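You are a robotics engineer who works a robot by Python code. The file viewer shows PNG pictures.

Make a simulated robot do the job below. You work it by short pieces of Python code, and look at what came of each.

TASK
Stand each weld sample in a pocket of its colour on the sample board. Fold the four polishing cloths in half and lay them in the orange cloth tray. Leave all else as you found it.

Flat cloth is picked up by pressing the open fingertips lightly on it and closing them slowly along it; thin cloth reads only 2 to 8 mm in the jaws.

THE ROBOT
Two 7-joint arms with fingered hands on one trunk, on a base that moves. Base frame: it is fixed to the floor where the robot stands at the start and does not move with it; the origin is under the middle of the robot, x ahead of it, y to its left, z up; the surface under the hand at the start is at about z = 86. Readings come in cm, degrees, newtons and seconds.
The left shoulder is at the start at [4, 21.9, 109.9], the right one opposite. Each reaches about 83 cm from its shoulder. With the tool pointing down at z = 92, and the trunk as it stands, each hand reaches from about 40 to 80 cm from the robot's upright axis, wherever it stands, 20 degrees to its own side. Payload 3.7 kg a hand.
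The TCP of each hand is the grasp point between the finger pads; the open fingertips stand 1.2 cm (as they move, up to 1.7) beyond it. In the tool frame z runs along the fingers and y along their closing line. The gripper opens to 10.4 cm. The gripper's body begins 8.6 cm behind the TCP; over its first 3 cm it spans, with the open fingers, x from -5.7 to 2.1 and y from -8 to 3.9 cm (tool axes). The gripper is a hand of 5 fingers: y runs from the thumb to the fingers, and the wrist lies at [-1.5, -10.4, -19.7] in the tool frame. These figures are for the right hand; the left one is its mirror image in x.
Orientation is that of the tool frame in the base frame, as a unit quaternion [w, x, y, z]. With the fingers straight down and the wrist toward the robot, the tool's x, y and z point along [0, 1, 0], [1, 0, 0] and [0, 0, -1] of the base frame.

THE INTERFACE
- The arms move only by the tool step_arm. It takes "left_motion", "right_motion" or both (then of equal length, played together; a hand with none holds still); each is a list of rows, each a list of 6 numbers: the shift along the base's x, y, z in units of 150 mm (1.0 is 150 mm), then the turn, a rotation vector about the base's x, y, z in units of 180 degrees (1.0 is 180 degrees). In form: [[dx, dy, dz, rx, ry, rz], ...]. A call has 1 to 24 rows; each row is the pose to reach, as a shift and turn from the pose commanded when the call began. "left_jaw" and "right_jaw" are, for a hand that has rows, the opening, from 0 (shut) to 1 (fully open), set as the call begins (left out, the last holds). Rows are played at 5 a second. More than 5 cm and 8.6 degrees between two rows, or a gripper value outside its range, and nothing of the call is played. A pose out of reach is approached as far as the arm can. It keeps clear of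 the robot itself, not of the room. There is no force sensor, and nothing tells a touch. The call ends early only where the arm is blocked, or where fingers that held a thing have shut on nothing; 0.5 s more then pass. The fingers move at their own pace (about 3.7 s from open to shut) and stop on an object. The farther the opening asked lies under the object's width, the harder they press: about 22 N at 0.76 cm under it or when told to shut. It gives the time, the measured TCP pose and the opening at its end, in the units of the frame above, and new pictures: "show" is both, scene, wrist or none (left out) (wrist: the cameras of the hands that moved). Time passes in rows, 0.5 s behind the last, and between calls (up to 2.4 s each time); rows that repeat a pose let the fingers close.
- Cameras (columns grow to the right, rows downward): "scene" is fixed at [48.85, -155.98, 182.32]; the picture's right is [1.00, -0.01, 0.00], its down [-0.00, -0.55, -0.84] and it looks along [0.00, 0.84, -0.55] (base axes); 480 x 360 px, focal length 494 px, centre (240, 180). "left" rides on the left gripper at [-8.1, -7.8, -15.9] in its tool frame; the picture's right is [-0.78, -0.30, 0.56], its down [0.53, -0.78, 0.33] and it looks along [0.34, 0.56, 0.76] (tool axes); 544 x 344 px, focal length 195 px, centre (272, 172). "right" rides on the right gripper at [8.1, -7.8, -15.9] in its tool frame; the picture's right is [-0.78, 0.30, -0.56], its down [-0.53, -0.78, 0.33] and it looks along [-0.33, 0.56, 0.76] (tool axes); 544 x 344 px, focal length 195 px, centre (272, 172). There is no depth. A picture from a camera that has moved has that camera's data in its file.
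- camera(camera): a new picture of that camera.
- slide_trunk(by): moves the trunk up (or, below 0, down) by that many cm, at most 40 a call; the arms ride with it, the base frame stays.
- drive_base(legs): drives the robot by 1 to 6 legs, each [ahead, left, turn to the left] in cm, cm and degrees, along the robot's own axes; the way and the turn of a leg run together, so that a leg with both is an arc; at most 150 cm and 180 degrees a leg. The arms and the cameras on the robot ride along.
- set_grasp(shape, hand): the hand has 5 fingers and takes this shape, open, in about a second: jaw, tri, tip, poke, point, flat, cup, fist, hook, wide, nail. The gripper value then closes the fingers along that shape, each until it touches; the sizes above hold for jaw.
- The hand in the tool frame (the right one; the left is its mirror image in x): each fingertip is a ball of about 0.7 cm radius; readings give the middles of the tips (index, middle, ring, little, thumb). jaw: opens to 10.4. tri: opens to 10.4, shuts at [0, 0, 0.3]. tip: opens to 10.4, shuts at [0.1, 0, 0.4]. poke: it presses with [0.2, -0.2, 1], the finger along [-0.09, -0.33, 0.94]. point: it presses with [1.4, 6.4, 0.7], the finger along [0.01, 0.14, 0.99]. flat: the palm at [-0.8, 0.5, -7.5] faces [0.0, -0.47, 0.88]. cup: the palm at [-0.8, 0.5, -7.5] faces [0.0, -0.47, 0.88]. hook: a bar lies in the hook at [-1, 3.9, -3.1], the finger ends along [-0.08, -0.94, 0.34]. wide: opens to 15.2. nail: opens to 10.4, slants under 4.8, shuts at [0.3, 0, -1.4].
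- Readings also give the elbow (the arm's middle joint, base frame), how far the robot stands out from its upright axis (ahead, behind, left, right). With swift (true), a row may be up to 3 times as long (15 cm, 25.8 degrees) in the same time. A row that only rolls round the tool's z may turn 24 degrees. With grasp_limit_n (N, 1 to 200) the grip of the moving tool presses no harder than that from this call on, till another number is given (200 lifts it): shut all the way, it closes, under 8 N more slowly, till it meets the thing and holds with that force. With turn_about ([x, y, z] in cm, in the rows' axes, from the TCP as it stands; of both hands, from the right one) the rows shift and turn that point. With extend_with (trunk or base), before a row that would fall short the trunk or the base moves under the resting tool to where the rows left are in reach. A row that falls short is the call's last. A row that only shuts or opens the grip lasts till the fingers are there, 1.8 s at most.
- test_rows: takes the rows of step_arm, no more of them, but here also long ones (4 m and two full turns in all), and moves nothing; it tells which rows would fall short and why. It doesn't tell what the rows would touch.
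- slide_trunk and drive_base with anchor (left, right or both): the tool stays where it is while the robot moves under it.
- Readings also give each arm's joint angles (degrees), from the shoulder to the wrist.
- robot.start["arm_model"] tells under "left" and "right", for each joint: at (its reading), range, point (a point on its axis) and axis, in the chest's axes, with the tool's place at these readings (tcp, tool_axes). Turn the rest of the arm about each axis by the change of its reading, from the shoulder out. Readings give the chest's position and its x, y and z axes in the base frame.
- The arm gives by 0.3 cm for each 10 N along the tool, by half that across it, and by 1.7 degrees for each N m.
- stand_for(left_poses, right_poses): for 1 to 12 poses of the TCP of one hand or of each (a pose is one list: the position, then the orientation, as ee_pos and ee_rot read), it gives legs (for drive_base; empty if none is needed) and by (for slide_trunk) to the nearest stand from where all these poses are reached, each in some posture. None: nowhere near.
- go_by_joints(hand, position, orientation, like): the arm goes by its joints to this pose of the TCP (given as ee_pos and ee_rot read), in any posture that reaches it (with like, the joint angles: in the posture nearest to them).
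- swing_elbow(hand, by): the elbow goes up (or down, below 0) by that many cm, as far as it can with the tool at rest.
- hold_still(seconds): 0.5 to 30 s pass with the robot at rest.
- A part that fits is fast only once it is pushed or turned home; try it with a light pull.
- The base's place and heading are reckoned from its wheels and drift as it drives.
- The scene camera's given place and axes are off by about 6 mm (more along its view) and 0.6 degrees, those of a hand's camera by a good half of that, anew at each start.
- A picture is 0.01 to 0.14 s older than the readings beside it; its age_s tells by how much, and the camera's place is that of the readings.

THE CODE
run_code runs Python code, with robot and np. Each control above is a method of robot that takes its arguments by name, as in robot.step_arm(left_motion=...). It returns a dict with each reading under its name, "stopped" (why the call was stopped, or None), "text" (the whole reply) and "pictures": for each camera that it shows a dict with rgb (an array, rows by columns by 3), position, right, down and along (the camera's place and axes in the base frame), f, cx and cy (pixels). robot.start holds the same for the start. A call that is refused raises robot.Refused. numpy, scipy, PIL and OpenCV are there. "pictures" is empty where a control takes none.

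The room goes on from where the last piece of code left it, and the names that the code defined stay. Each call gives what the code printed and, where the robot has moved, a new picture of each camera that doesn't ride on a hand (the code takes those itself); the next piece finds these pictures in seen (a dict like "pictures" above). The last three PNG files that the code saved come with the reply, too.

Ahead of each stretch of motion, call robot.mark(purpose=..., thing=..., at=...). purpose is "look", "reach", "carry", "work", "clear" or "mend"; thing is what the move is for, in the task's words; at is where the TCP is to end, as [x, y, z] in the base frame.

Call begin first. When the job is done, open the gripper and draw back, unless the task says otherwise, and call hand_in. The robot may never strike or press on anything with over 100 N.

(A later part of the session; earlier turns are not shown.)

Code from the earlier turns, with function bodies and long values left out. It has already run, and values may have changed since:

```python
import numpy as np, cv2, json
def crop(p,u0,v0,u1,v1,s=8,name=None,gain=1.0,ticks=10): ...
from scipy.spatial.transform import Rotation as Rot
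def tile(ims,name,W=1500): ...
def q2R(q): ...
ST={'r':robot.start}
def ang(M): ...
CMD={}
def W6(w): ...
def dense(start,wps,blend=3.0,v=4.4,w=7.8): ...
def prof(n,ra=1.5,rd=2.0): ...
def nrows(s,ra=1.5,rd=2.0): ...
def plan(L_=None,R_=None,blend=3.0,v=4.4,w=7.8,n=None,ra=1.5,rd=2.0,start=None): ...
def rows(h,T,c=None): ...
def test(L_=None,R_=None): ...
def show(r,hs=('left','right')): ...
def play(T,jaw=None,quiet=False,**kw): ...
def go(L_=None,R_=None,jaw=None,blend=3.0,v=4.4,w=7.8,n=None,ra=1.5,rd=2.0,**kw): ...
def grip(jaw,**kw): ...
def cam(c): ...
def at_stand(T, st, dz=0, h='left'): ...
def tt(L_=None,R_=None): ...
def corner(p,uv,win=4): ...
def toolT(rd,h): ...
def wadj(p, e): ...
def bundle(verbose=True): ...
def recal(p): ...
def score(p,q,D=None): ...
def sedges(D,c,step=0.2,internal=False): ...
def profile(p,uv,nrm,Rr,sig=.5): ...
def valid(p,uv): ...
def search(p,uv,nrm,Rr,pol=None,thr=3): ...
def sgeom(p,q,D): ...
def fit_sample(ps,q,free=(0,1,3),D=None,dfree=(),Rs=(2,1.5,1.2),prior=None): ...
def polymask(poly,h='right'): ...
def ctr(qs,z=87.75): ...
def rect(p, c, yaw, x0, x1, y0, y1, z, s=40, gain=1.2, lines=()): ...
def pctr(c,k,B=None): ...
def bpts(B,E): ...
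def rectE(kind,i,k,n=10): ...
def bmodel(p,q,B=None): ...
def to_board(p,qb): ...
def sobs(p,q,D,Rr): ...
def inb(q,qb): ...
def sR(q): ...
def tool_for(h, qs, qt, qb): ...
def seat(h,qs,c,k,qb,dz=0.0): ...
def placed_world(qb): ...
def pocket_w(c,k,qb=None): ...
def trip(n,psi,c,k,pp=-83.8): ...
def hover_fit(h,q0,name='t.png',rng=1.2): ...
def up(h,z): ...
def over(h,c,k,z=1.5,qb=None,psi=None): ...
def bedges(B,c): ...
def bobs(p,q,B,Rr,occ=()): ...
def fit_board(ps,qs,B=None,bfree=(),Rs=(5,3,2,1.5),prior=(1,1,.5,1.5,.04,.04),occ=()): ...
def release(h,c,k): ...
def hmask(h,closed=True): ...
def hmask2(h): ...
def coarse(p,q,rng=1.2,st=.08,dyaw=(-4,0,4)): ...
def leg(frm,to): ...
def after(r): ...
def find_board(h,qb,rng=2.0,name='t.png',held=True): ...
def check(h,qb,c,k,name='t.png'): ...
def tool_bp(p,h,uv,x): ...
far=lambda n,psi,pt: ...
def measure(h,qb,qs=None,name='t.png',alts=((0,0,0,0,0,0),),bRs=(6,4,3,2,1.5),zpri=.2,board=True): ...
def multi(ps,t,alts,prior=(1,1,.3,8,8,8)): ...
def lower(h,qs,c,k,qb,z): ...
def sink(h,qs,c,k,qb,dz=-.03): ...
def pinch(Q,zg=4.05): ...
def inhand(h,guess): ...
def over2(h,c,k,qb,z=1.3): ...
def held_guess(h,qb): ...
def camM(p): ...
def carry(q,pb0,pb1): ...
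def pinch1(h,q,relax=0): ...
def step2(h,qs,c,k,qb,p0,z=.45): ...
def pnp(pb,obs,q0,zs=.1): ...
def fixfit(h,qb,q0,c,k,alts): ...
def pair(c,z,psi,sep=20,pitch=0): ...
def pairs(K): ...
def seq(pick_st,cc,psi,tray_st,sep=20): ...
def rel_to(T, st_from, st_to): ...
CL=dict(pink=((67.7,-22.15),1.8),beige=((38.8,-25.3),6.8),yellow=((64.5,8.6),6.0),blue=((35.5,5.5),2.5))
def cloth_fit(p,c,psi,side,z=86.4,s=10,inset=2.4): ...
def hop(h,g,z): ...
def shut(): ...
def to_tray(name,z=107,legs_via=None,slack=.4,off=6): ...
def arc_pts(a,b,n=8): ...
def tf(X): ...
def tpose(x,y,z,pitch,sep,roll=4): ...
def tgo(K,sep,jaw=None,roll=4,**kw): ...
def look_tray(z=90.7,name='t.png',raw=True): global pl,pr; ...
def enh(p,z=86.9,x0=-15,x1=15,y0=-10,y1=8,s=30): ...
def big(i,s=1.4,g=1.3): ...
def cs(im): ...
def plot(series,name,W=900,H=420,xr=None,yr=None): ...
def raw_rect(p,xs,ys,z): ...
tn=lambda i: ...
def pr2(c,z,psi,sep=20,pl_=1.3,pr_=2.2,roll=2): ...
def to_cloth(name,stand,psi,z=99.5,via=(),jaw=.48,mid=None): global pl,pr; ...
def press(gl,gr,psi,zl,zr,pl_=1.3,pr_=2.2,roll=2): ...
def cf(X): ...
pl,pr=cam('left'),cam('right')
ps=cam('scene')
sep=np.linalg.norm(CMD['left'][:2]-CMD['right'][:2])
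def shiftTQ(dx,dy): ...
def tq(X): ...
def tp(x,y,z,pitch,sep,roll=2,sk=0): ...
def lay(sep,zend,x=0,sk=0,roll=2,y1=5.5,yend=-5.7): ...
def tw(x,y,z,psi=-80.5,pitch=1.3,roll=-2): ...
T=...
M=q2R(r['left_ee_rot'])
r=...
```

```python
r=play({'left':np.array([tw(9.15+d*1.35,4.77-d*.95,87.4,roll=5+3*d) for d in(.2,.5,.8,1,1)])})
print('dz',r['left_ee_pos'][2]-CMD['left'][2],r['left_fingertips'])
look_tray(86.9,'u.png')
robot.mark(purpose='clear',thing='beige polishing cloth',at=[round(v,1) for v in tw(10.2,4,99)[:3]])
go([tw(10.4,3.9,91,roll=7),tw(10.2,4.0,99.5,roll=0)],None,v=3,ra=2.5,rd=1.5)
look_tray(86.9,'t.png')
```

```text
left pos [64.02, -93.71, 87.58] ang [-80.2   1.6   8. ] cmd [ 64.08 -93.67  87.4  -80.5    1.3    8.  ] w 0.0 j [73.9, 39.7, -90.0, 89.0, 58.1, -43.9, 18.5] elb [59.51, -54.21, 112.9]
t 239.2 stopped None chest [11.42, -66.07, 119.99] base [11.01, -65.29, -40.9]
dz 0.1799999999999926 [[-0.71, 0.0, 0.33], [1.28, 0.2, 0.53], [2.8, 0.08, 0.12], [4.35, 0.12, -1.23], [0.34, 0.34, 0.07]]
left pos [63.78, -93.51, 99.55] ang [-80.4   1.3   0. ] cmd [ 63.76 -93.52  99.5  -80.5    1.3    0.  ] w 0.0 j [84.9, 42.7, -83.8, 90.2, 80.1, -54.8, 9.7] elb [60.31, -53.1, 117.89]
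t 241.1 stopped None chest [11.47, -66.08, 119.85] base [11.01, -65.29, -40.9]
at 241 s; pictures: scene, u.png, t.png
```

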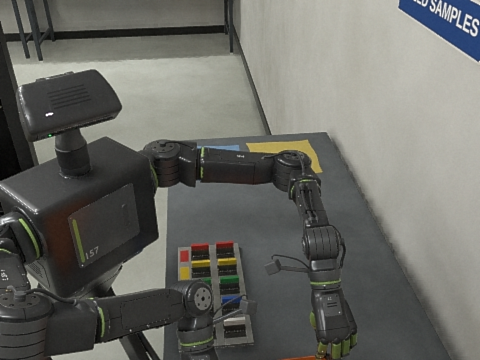

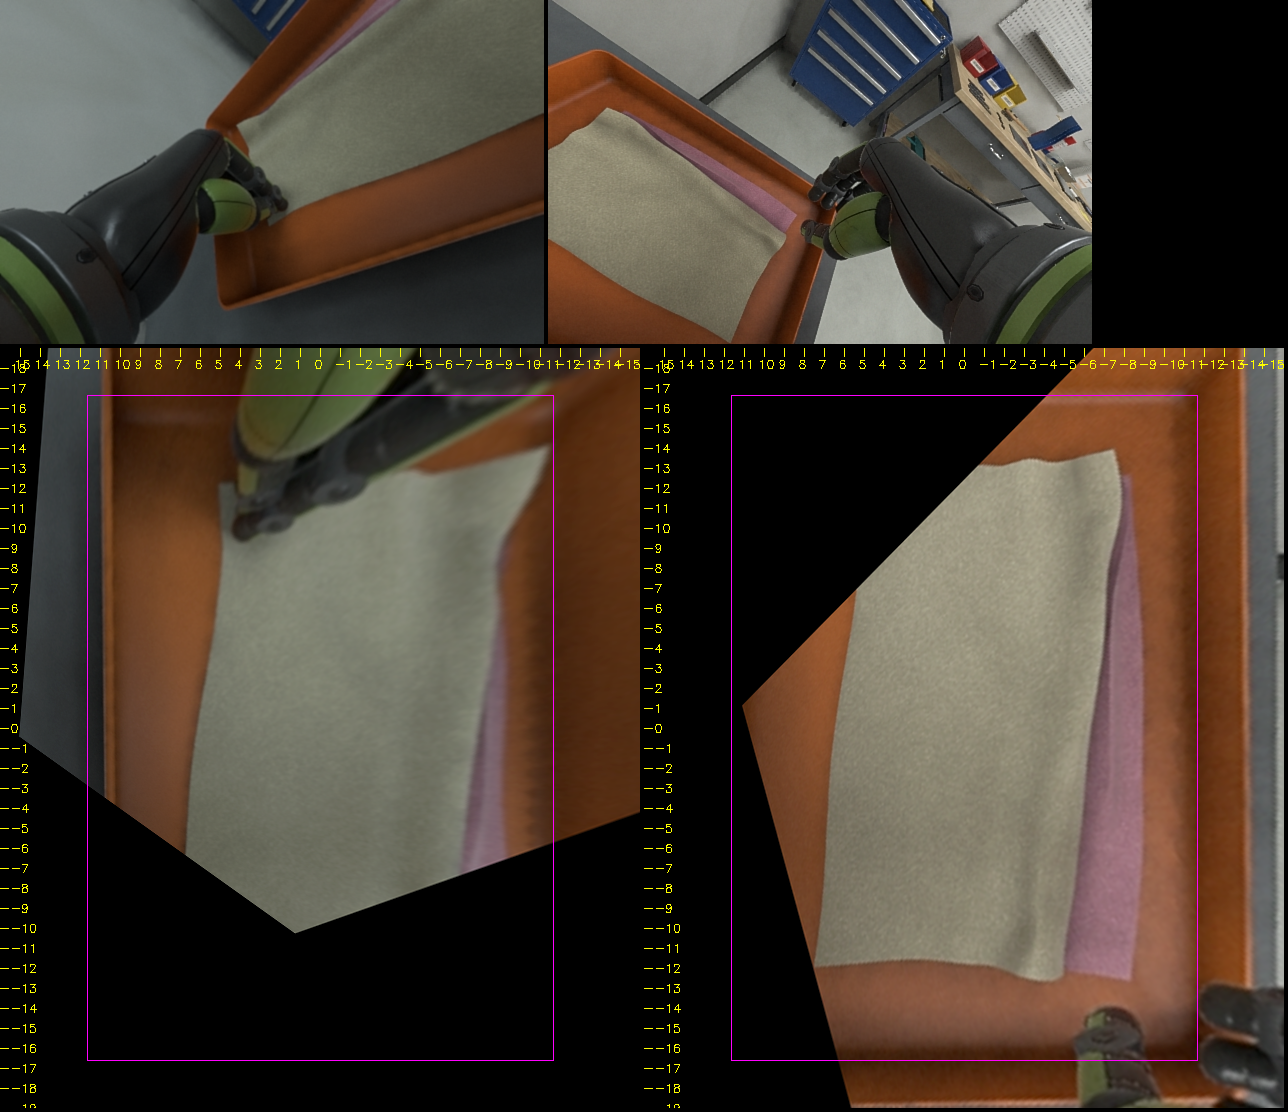

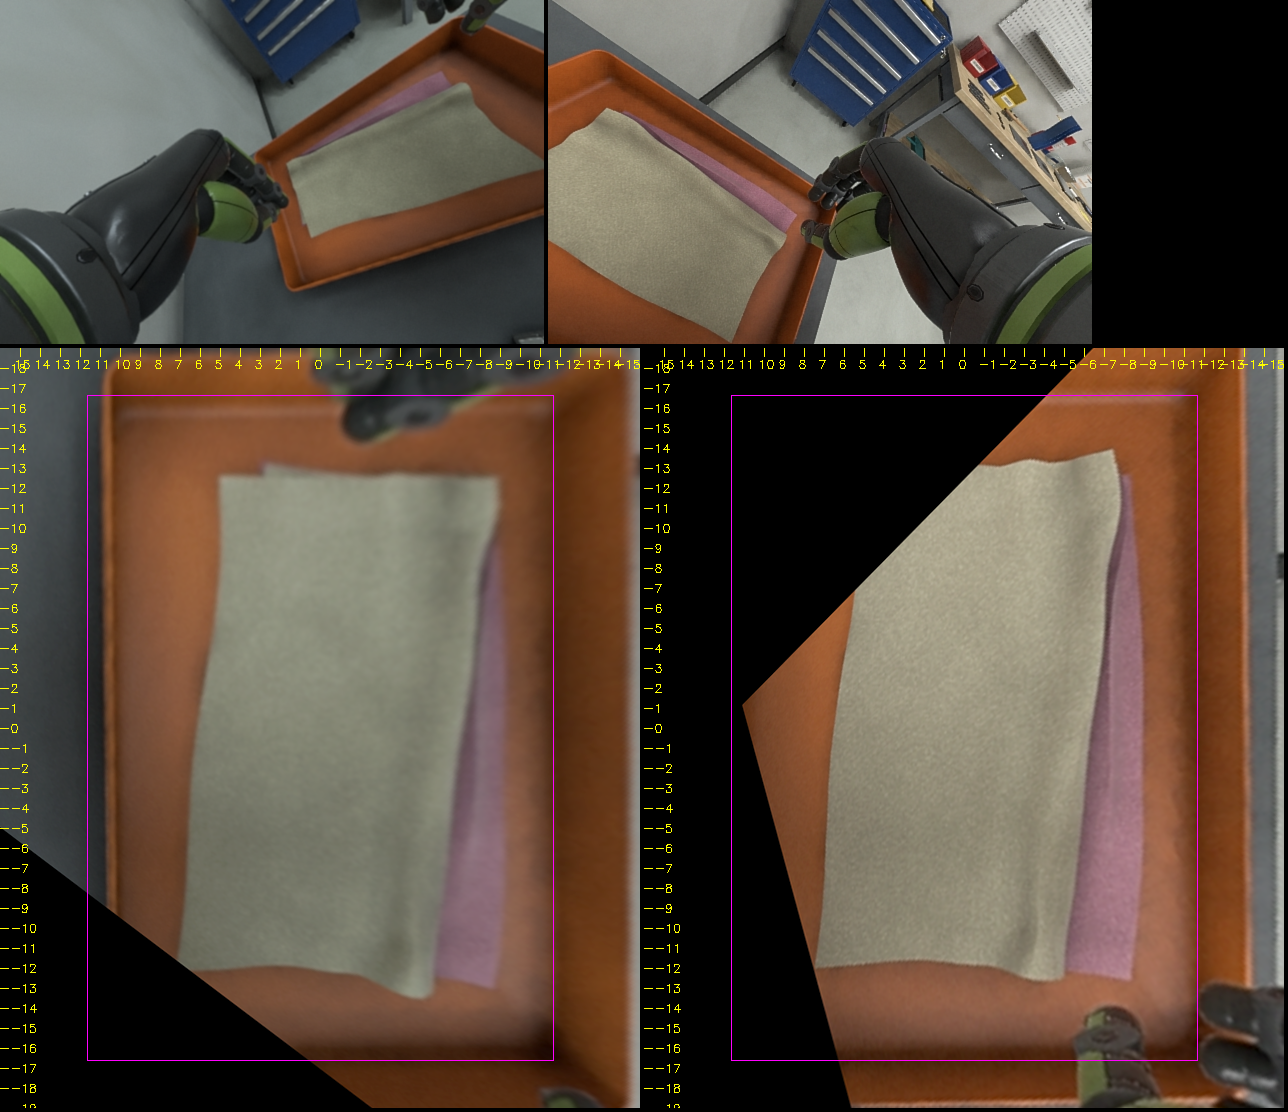

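```python
b0=ST['r']['robot x, y, heading']
c,yaw=CL['blue']; psi=yaw-90; SB=(-10.5,30.0,-42.5)
K=[pr2(c,99.5,psi,roll=0),pr2(c,87,psi,roll=0),pr2(c,100,psi,roll=0),pr2(c,108,psi,roll=0)]
print(tt(at_stand([k[0] for k in K],SB),at_stand([k[1] for k in K],SB)))
print(np.round(at_stand(K[0],SB),1), leg(b0,SB))
A=arc_pts(b0,SB,12); print(np.c_[A,np.hypot(A[:,0]-23,A[:,1]-19).round(1)])
# way back
hd=SB[2]+(-84-psi); off=Rot.from_euler('z',hd-SB[2],degrees=True).apply([c[0]-SB[0],c[1]-SB[1],0])[:2]
cc=np.array(tw(0,8,0)[:2]); ST3=(*(cc-off),hd); print(ST3)
K=[tp(0,8,108,1,20.2,0),tp(0,7,103,1,20.2,0),tp(0,-6,90,1,20.2,0)]
print(tt(at_stand([k[0] for k in K],ST3),at_stand([k[1] for k in K],ST3)))
```

```text
every row is in reach
[[ 67.7 -87.8  99.5 -85.9   1.3   0. ]
 [ 47.7 -89.2  99.5 -85.9   2.2   0. ]] [-79.45, 56.84, -1.6]
[[ 11.  -65.3 -40.9  17.5  85.1]
 [  8.9 -56.7 -41.   18.6  77. ]
 [  6.9 -48.  -41.2  19.7  68.9]
 [  4.9 -39.4 -41.3  20.8  61.1]
 [  2.9 -30.7 -41.5  21.9  53.6]
 [  0.9 -22.1 -41.6  23.   46.7]
 [ -1.1 -13.4 -41.8  24.   40.4]
 [ -3.   -4.7 -41.9  25.   35.2]
 [ -4.9   4.  -42.1  26.   31.7]
 [ -6.8  12.6 -42.2  26.9  30.5]
 [ -8.7  21.3 -42.4  27.9  31.8]
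 [-10.5  30.  -42.5  28.8  35.3]]
(np.float64(5.791065886473646), np.float64(-68.96131611174009), -39.0)
every row is in reach
at 241 s; pictures: scene
```

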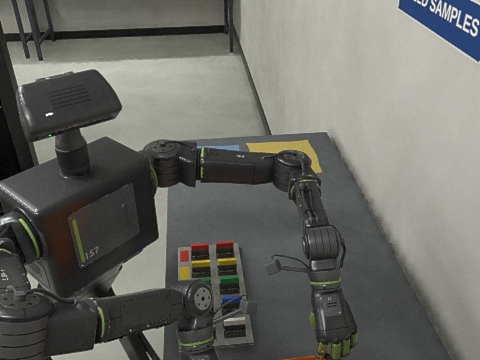

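```python
def pr2(c,z,psi,sep=20.2,pl_=1.3,pr_=2.0,roll=0):
    l,r_=pair(c,z,psi,sep); l[4]=pl_;r_[4]=pr_;l[5]=-roll;r_[5]=roll; return l,r_
to_cloth('blue',SB,psi)
gl=cloth_fit(pl,c,psi,1);gr=cloth_fit(pr,c,psi,-1);print(np.linalg.norm(gl-gr))
```

```text
left pos [44.74, 5.21, 99.52] ang [-87.    1.4  -0.2] cmd [ 44.74   5.21  99.52 -87.02   1.37  -0.15] w 4.97 j [83.2, 50.7, -81.6, 88.0, 91.5, -55.1, -9.5] elb [38.02, 44.41, 117.79]
right pos [24.54, 4.2, 99.5] ang [-87.    2.    0.2] cmd [ 24.54   4.2   99.5  -87.02   1.95   0.18] w 4.75 j [100.8, -7.6, -102.1, 91.1, -103.9, 106.8, -39.7] elb [3.71, -6.89, 125.48]
t 247.8 stopped None chest [-11.03, 28.36, 119.98] base [-11.54, 28.13, -42.3]
[-43.7, 3.4] [64.0, 32.0, 53.0, 28.0]
side 1 edge 12.15 far/near [[13.55, -11.35], [13.45, -11.25], [13.55, -11.05]] len [24.9 24.7 24.6] grip [45.29  4.78]
side -1 edge -12.95 far/near [[12.95, -11.45], [12.85, -11.65], [12.85, -11.75]] len [24.4 24.5 24.6] grip [24.99  4.41]
20.306573921871816
at 248 s; pictures: scene, t.png
```

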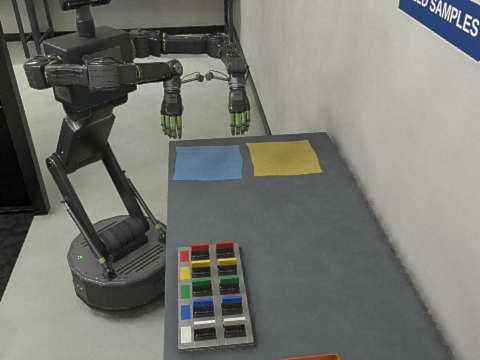

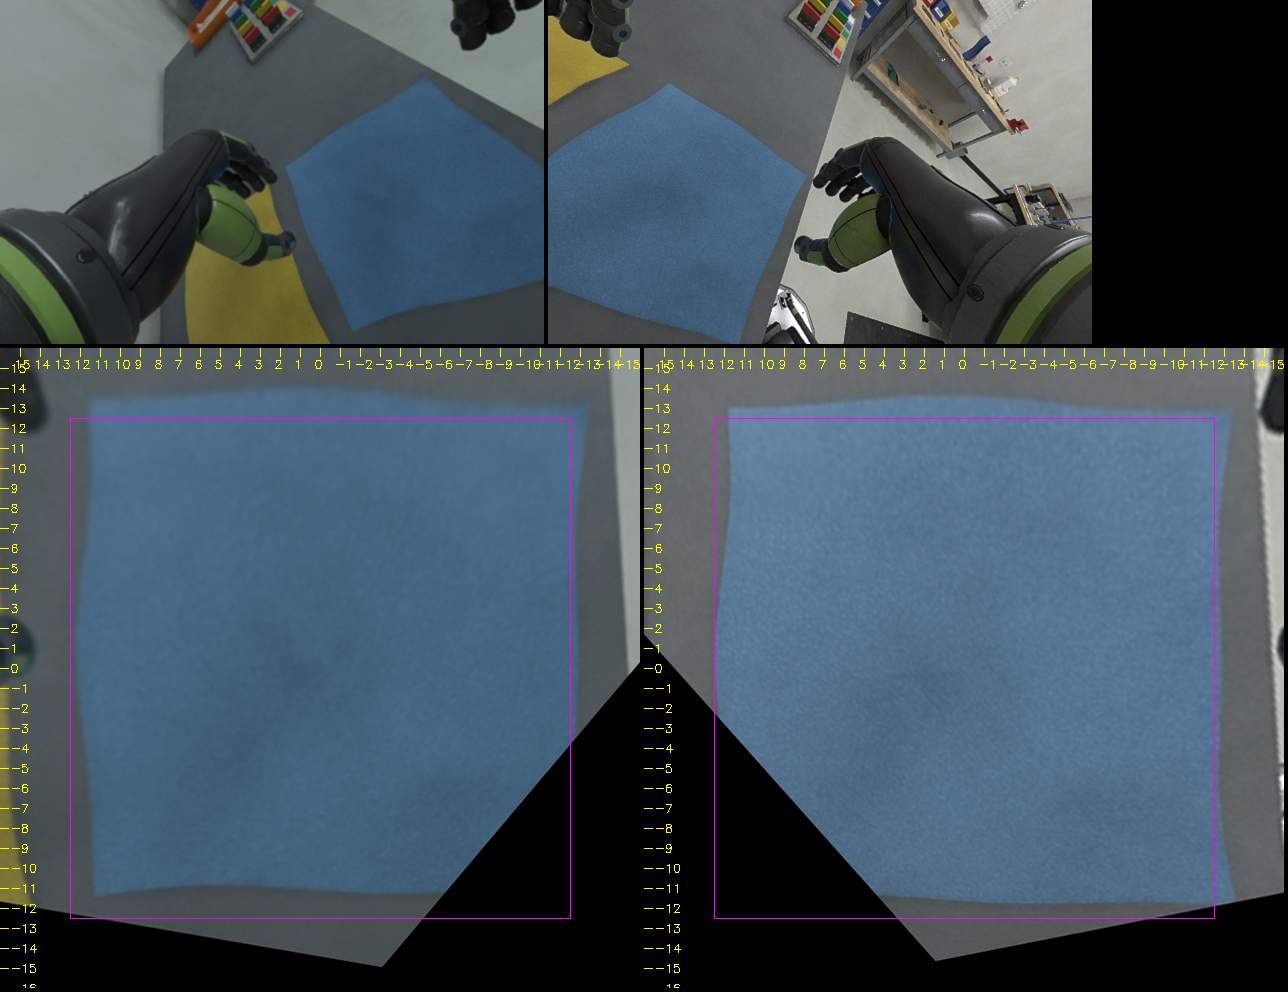

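```python
fw=np.array([np.cos(np.radians(psi)),np.sin(np.radians(psi))])
pH=(pl,pr)
r=press(gl-.2*fw,gr+.2*fw,psi,86.9,87.15,1.3,2.0,0)
pl,pr=cam('left'),cam('right')
def tips_(r):
    for h in('left','right'):
        M=q2R(r[h+'_ee_rot']); print(h,[cf(np.array(r[h+'_ee_pos'])+M@np.array(t)).tolist() for t in np.array(r[h+'_fingertips'])[[0,1,4]]])
tips_(r)
tile([rect(q,c,psi,-14,15,-16,16,86.4,22) for q in (pl,pr)],'t.png',W=1500)
```

```text
left pos [45.37, 4.82, 87.16] ang [-87.5   1.3   0.1] cmd [ 45.28   4.98  86.9  -87.5    1.3    0.  ] w 5.0 j [71.0, 47.2, -84.8, 80.4, 89.2, -41.9, -17.1] elb [37.31, 43.1, 112.69]
right pos [25.07, 4.1, 87.48] ang [-87.6   1.5   0.4] cmd [ 25.     4.21  87.15 -87.5    2.     0.  ] w 4.9 j [76.0, -7.9, -100.0, 84.0, -128.9, 109.6, -42.9] elb [3.4, -6.49, 112.2]
t 250.1 stopped None chest [-11.08, 28.09, 120.01] base [-11.52, 28.08, -42.4]
left dz 0.26 [[-0.59, 3.22, 0.39], [1.13, 3.18, 0.41], [2.78, 3.19, 0.16], [4.18, 3.45, -1.23], [0.0, -3.26, 0.3]]
right dz 0.33 [[0.66, 3.13, 0.33], [-1.03, 3.2, 0.42], [-2.83, 3.36, 0.02], [-4.29, 3.54, -1.16], [0.02, -3.24, 0.27]]
left [[4.34, 9.24, 86.84], [4.3, 10.96, 86.82], [-2.14, 9.83, 86.79]]
right [[4.08, -9.82, 87.24], [4.15, -11.51, 87.14], [-2.29, -10.45, 87.13]]
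at 250 s; pictures: scene, t.png
```

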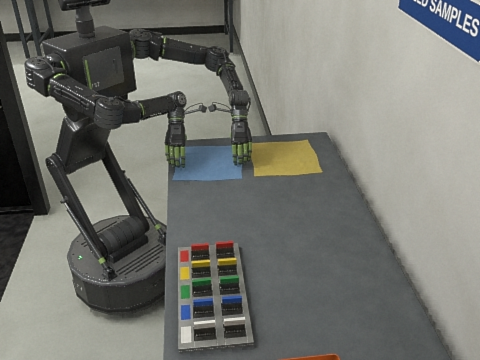

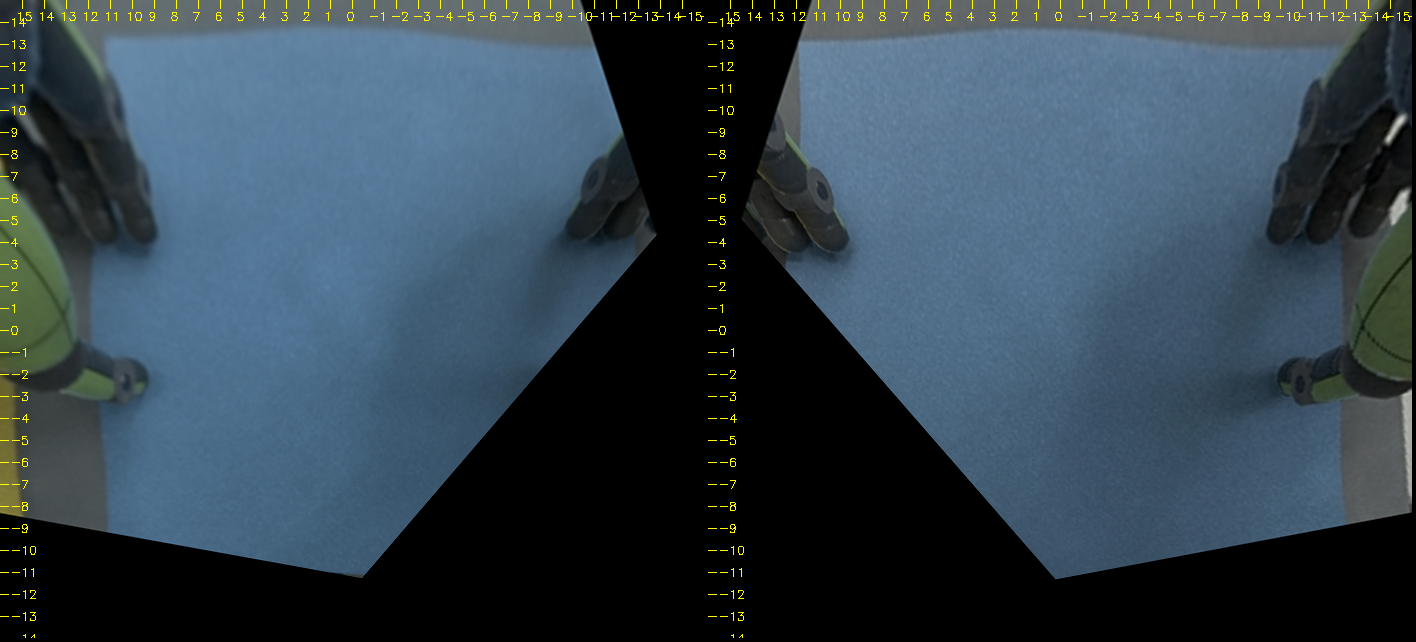

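```python
def shut2():
    global pl,pr,ps
    try: r=play({h:np.array([CMD[h]]*2) for h in('left','right')},{'left':0,'right':0},quiet=True)
    except RuntimeError: r=ST['r']
    for h in('left','right'): print(h,'dz',round(r[h+'_ee_pos'][2]-CMD[h][2],2),r[h+'_width'],r[h+'_fingertips'])
    tips_(r); pl,pr=cam('left'),cam('right'); ps=cam('scene')
    tile([big(-3),big(-2)]+[rect(q,c,psi,-14,14,-16,16,86.4,22) for q in (pl,pr)],'t.png',W=1540)
    tile([rect(ps,c,psi,-15,15,-16,16,86.4,22)],'u.png')
shut2()
```

```text
left dz 0.17 0.0 [[-0.54, -0.11, 0.14], [1.08, -0.1, 0.22], [2.87, 0.06, -0.03], [4.19, 0.2, -1.14], [-0.01, -1.33, 0.23]]
right dz 0.2 0.11 [[0.62, -0.17, 0.31], [-1.18, 0.01, 0.18], [-2.8, -0.07, 0.09], [-4.21, 0.15, -1.19], [-0.16, -1.13, 0.13]]
left [[0.99, 9.2, 86.93], [1.0, 10.82, 86.85], [-0.23, 9.73, 86.81]]
right [[0.7, -9.84, 87.04], [0.88, -11.64, 87.16], [-0.26, -10.62, 87.18]]
at 253 s; pictures: scene, t.png, u.png
```

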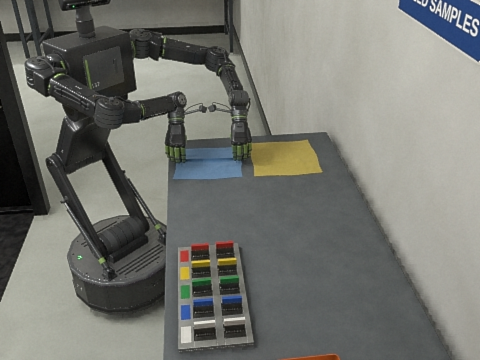

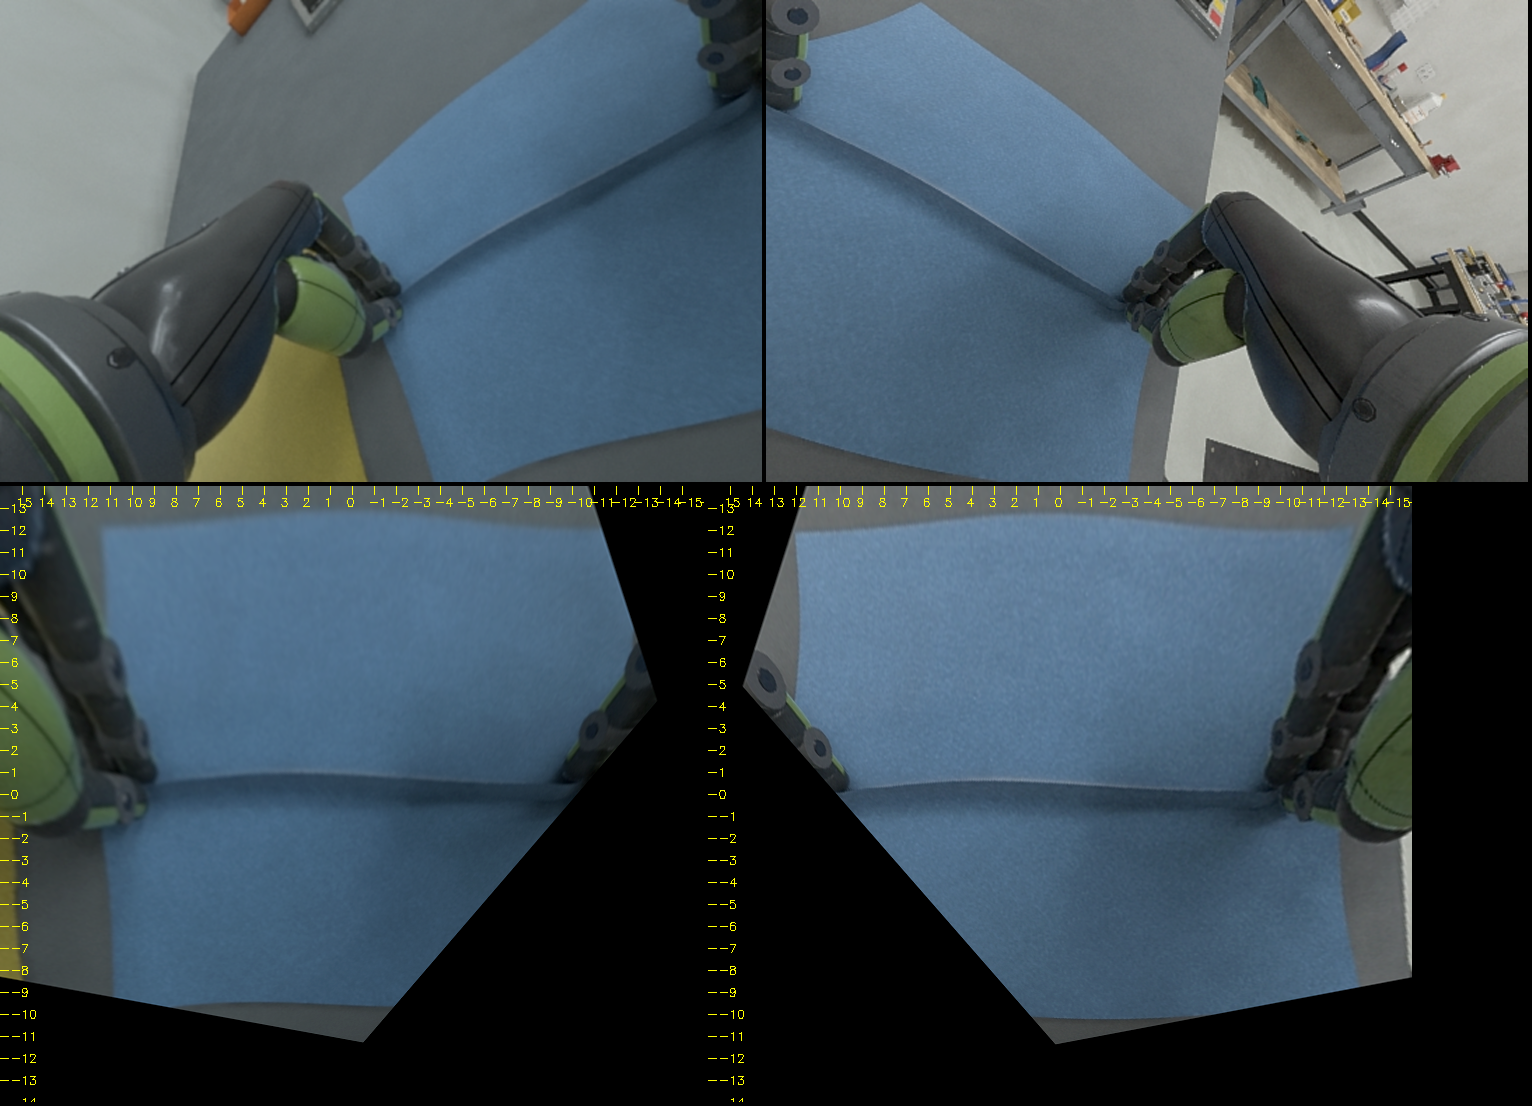

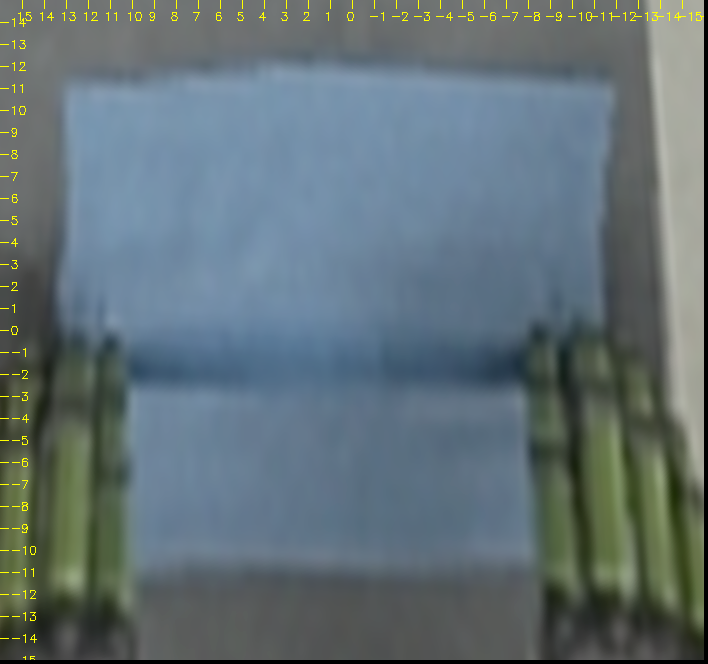

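```python
robot.mark(purpose='work',thing='blue polishing cloth (fold in half)',at=[45.3,5.0,108])
r=go([up('left',108)],[up('right',108)],v=2.8,ra=3,rd=2.5)
print(r['left_fingertips'],r['right_fingertips'])
pl,pr=cam('left'),cam('right'); ps=cam('scene')
tile([big(-3),big(-2),crop(ps,140,80,290,190,7,gain=1.2)],'t.png',W=1540)
```

```text
left pos [45.3, 4.9, 107.97] ang [-87.4   1.3   0.1] cmd [ 45.28   4.98 108.   -87.5    1.3    0.  ] w 0.0 j [91.9, 49.2, -78.6, 85.0, 96.1, -65.1, -9.9] elb [38.09, 43.4, 121.1]
right pos [25.04, 4.11, 108.02] ang [-87.5   1.9  -0. ] cmd [ 25.     4.21 108.   -87.5    2.     0.  ] w 0.0 j [109.1, -7.3, -94.9, 87.7, -97.6, 112.4, -45.6] elb [2.79, -6.2, 130.11]
t 256.0 stopped None chest [-10.94, 28.07, 119.93] base [-11.52, 28.08, -42.4]
[[-0.45, -0.04, 0.31], [1.26, -0.31, 0.18], [2.87, 0.06, -0.03], [4.19, 0.2, -1.14], [0.03, -1.26, 0.22]] [[0.62, -0.17, 0.31], [-1.1, 0.03, 0.17], [-2.8, -0.07, 0.09], [-4.21, 0.15, -1.19], [-0.15, -0.97, 0.22]]
at 256 s; pictures: scene, t.png
```

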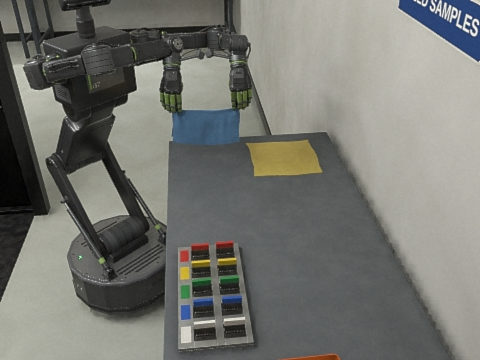

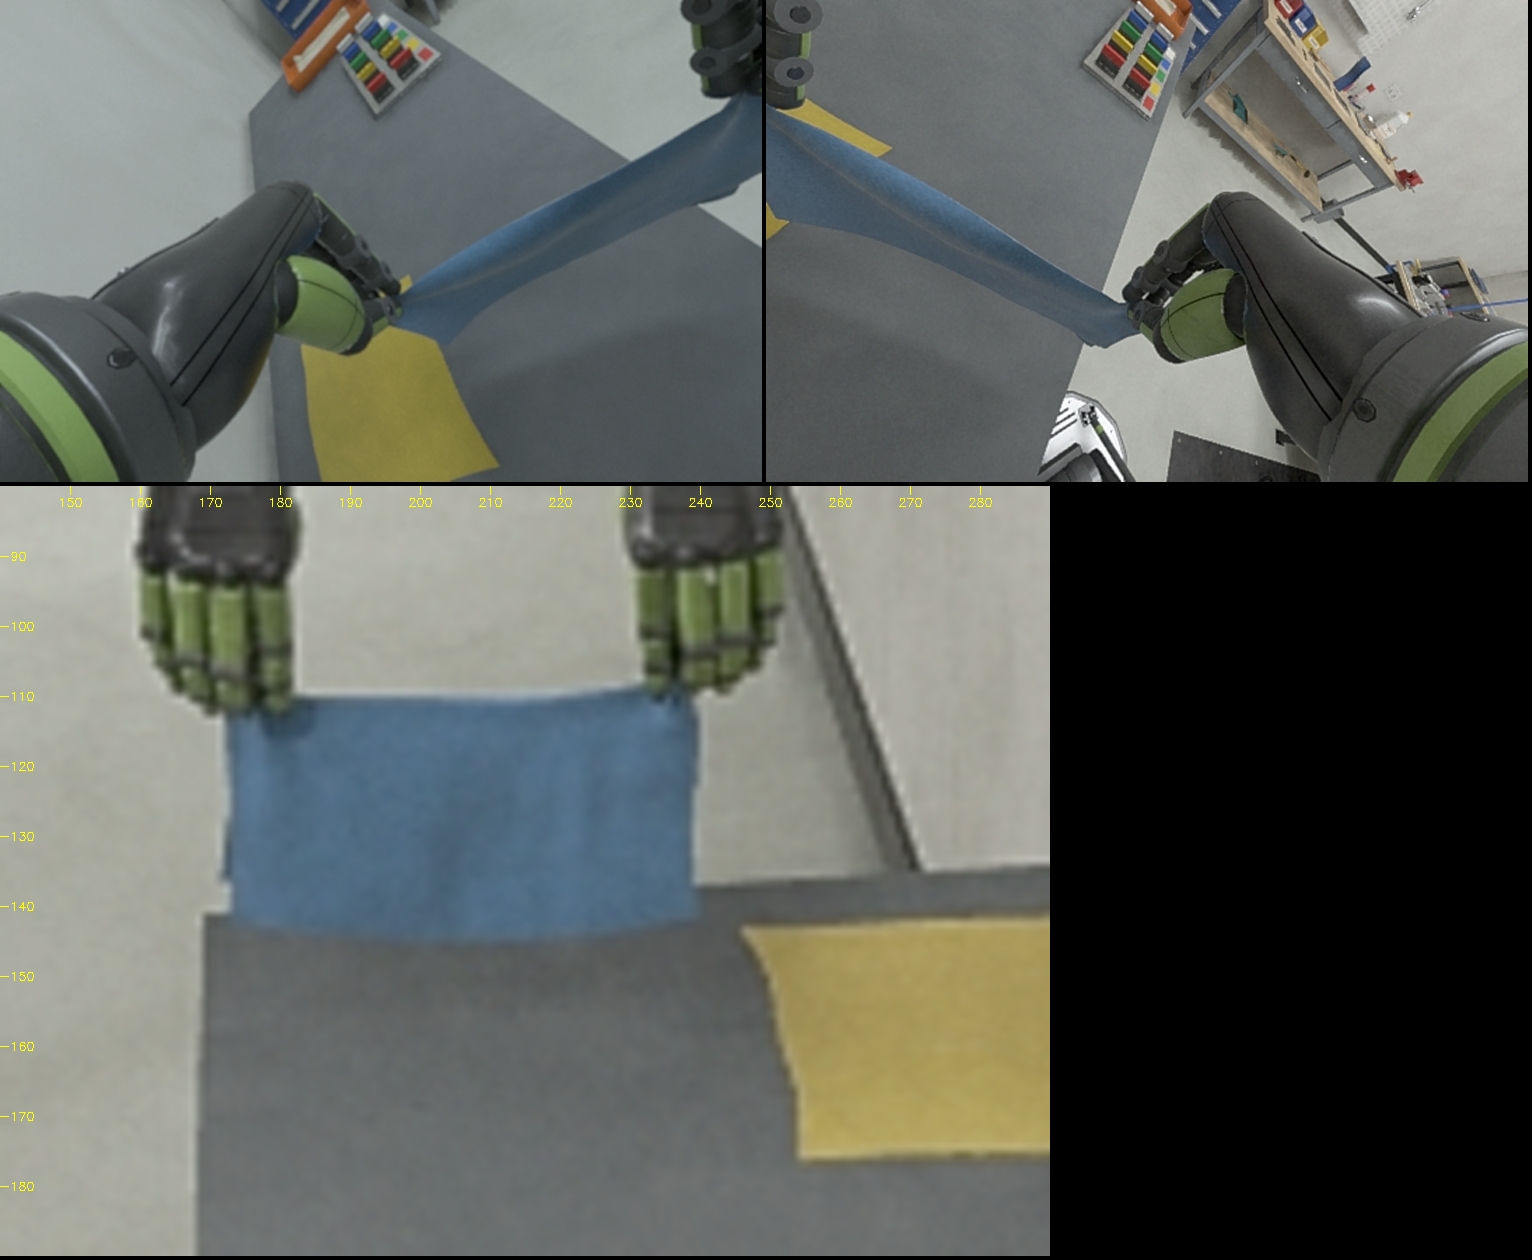

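```python
def carry(name,sk,x=.2,y=8.3,zend=90):
    global sep
    b0=ST['r']['robot x, y, heading']; cl,cr=CMD['left'],CMD['right']; sep=np.linalg.norm(cl[:2]-cr[:2]); c0=(cl[:2]+cr[:2])/2; ps0=np.degrees(np.arctan2(*(cl[:2]-cr[:2])[::-1]))-90
    dh=-84+sk-ps0; off=Rot.from_euler('z',dh,degrees=True).apply([c0[0]-b0[0],c0[1]-b0[1],0])[:2]; S=(*(np.array(tw(x,y,0)[:2])-off),b0[2]+dh)
    K=[tp(x,7,103,1,sep,0,sk),tp(x,-6.5,zend,1,sep,0,sk)]
    s=tt(at_stand([k[0] for k in K],S),at_stand([k[1] for k in K],S));print(np.round(S,1),sep,s);assert 'every' in s
    A=arc_pts(b0,S,12); assert np.hypot(A[:,0]-23,A[:,1]-19).min()>29 and A[:,3].min()>10,A
    robot.mark(purpose='carry',thing=name+' polishing cloth',at=[round(v,1) for v in K[1][0][:3]])
    r=robot.drive_base(legs=[leg(b0,S)]);after(r);print(r['left_fingertips'],r['right_fingertips']); print(tq(CMD['left']),tq(CMD['right']))
    look_tray(90.7,'t.png')
carry('blue',-2)
```

```text
[  6.  -68.3 -40.6] 20.30033524627392 every row is in reach
left pos [62.92, -90.18, 107.99] ang [-85.4   1.4   0.1] cmd [ 62.92 -90.18 107.99 -85.41   1.38   0.06] w 0.0 j [91.9, 49.3, -78.5, 85.0, 96.1, -65.1, -10.0] elb [54.3, -52.01, 121.09]
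right pos [42.68, -91.66, 108.05] ang [-85.5   2.1   0. ] cmd [ 42.68 -91.66 108.05 -85.53   2.07   0.03] w 0.0 j [109.1, -7.5, -94.8, 87.7, -97.6, 112.5, -45.6] elb [20.79, -102.9, 130.11]
t 262.8 stopped None chest [5.9, -69.08, 119.93] base [5.18, -69.15, -40.4]
[-43.7, 3.5] [63.0, 32.0, 52.0, 28.0]
[[-0.45, -0.04, 0.31], [1.26, -0.31, 0.18], [2.87, 0.06, -0.03], [4.19, 0.2, -1.14], [0.03, -1.26, 0.22]] [[0.62, -0.17, 0.31], [-1.1, 0.03, 0.17], [-2.8, -0.07, 0.09], [-4.21, 0.15, -1.19], [-0.15, -0.97, 0.22]]
[  9.7   7.4 108. ] [-10.6   8.1 108. ]
at 263 s; pictures: scene, t.png
```

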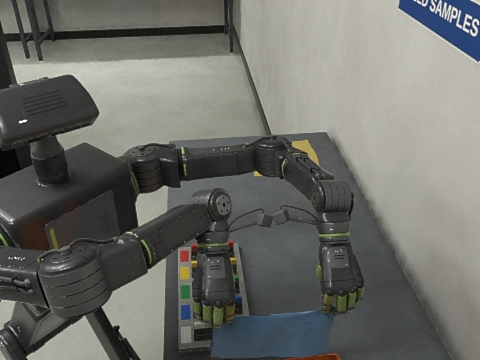

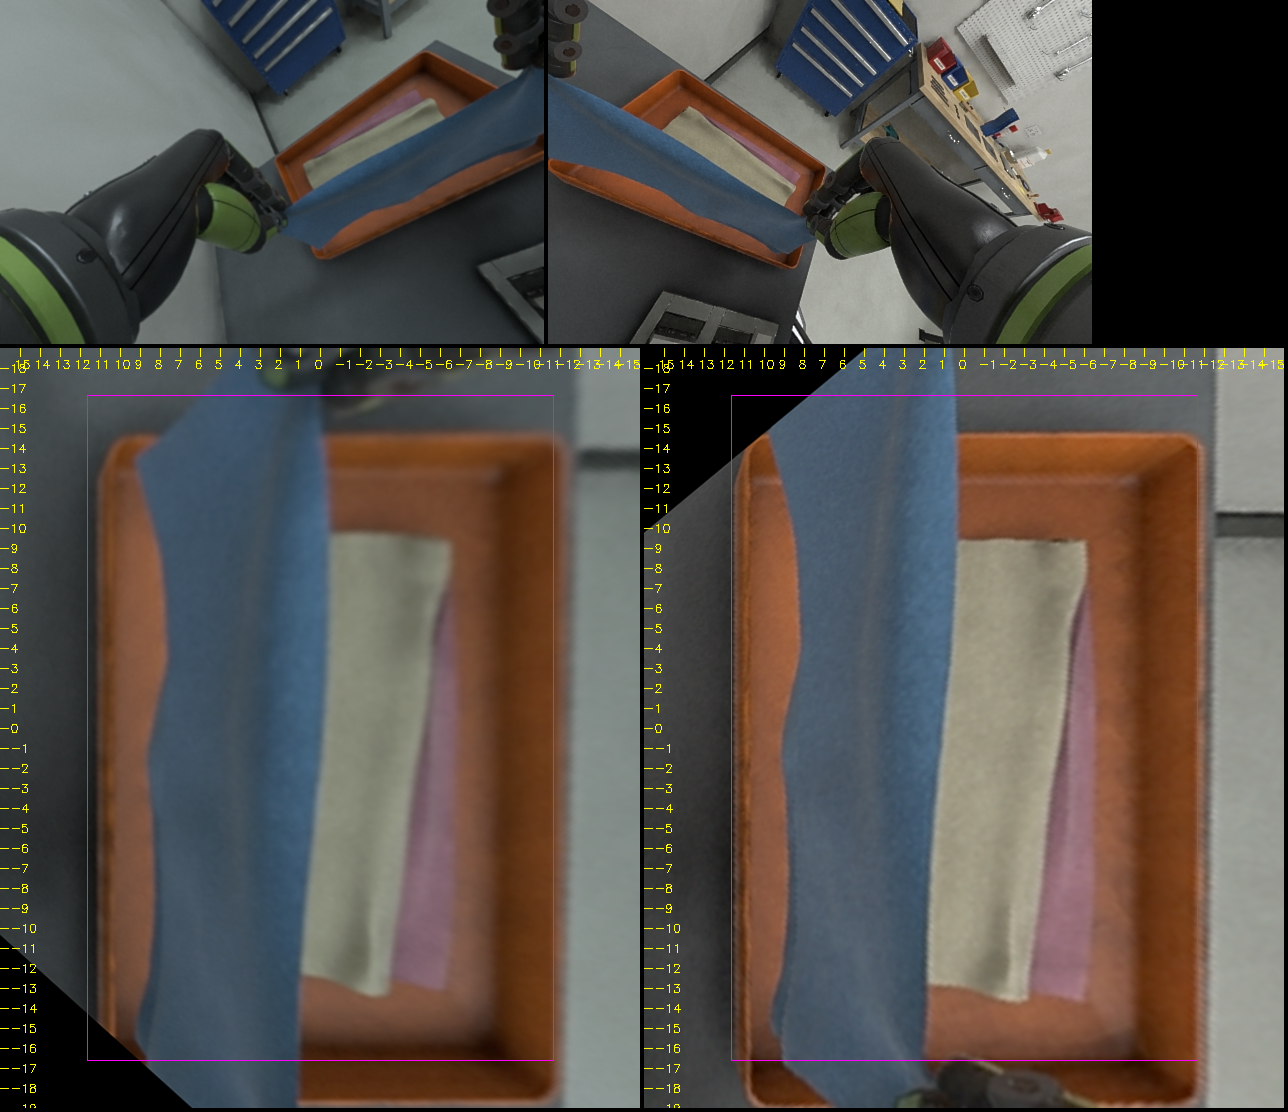

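```python
shiftTQ(-2.05,-.35); print(tq(CMD['left']),tq(CMD['right']))
lay(sep,89.9,x=.2,sk=-2,roll=1,y1=5.0,yend=-5.5)
look_tray(87.5,'t.png')
```

```text
[ 11.8   7.8 108. ] [ -8.5   8.4 108. ]
15 every row is in reach
left pos [62.85, -104.07, 89.86] ang [-86.    1.2  -0.8] cmd [  62.93 -103.87   89.9   -86.      1.5    -1.  ] w 0.0 j [75.9, 22.0, -81.5, 51.5, 92.3, -48.3, -22.5] elb [51.51, -66.3, 112.89]
right pos [42.71, -105.49, 89.83] ang [-86.    1.3   0.9] cmd [  42.68 -105.28   89.9   -86.      1.5     1.  ] w 0.0 j [93.9, 5.4, -114.8, 86.9, -115.5, 89.7, -47.7] elb [17.7, -109.91, 121.3]
t 268.1 stopped None chest [5.85, -69.36, 119.88] base [5.18, -69.15, -40.4]
left dz -0.04 [[-0.45, -0.04, 0.31], [1.26, -0.31, 0.18], [2.87, 0.06, -0.03], [4.19, 0.2, -1.14], [0.03, -1.26, 0.22]]
right dz -0.07 [[0.62, -0.17, 0.31], [-1.1, 0.03, 0.17], [-2.8, -0.07, 0.09], [-4.21, 0.15, -1.19], [-0.15, -0.97, 0.22]]
at 268 s; pictures: scene, t.png
```

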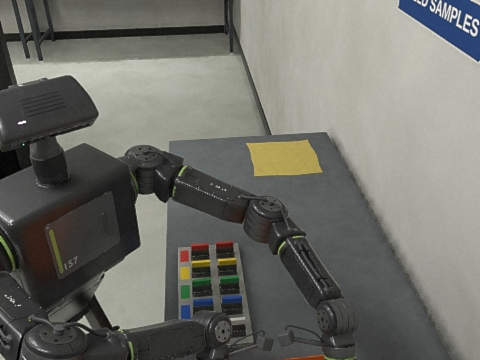

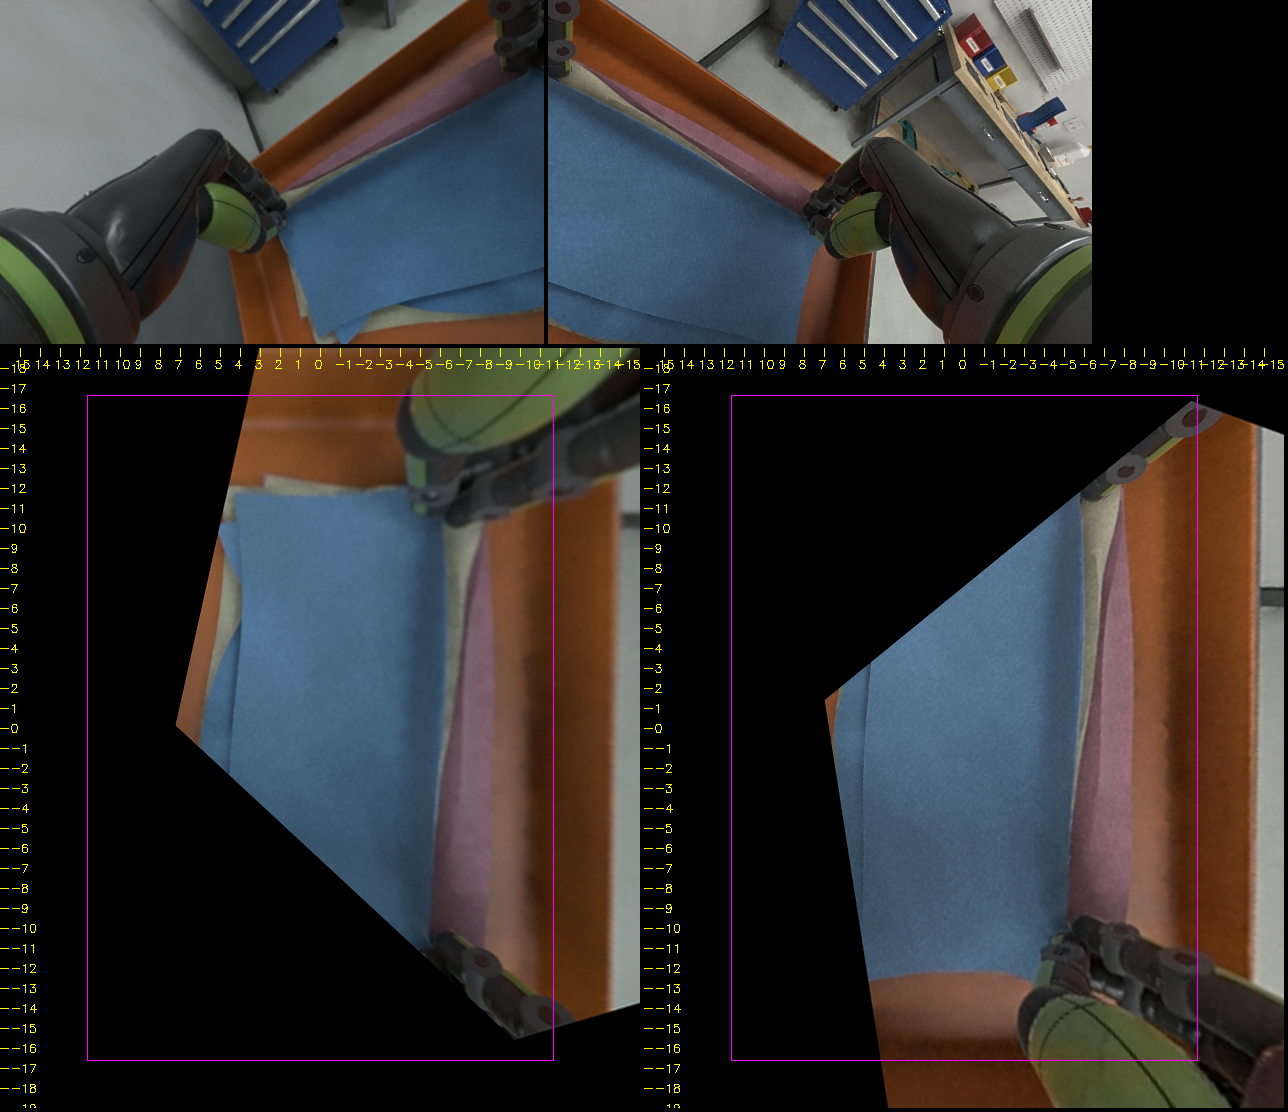

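```python
robot.mark(purpose='clear',thing='blue polishing cloth',at=[round(v,1) for v in tp(.2,-2,100,1.5,sep,1,-2)[0][:3]])
grip({'left':.2,'right':.2},quiet=True)
K=[tp(.2,-5.5,93,1.5,sep,1,-2),tp(.2,-1.5,100.5,1.5,sep,1,-2)]
go([k[0] for k in K],[k[1] for k in K],v=3,ra=2.5,rd=1.5)
look_tray(87.5,'t.png')
```

```text
left pos [62.48, -100.1, 100.45] ang [-86.    1.2  -0.7] cmd [ 62.52 -99.89 100.5  -86.     1.5   -1.  ] w 2.09 j [85.5, 32.6, -81.2, 68.2, 92.5, -57.0, -12.6] elb [53.8, -61.2, 118.11]
right pos [42.23, -101.42, 100.42] ang [-86.    1.4   0.8] cmd [  42.27 -101.3   100.5   -86.      1.5     1.  ] w 1.98 j [104.4, 4.3, -106.3, 92.7, -105.4, 99.7, -48.1] elb [17.6, -108.8, 127.3]
t 270.9 stopped None chest [5.86, -69.31, 119.91] base [5.18, -69.15, -40.4]
at 271 s; pictures: scene, t.png
```

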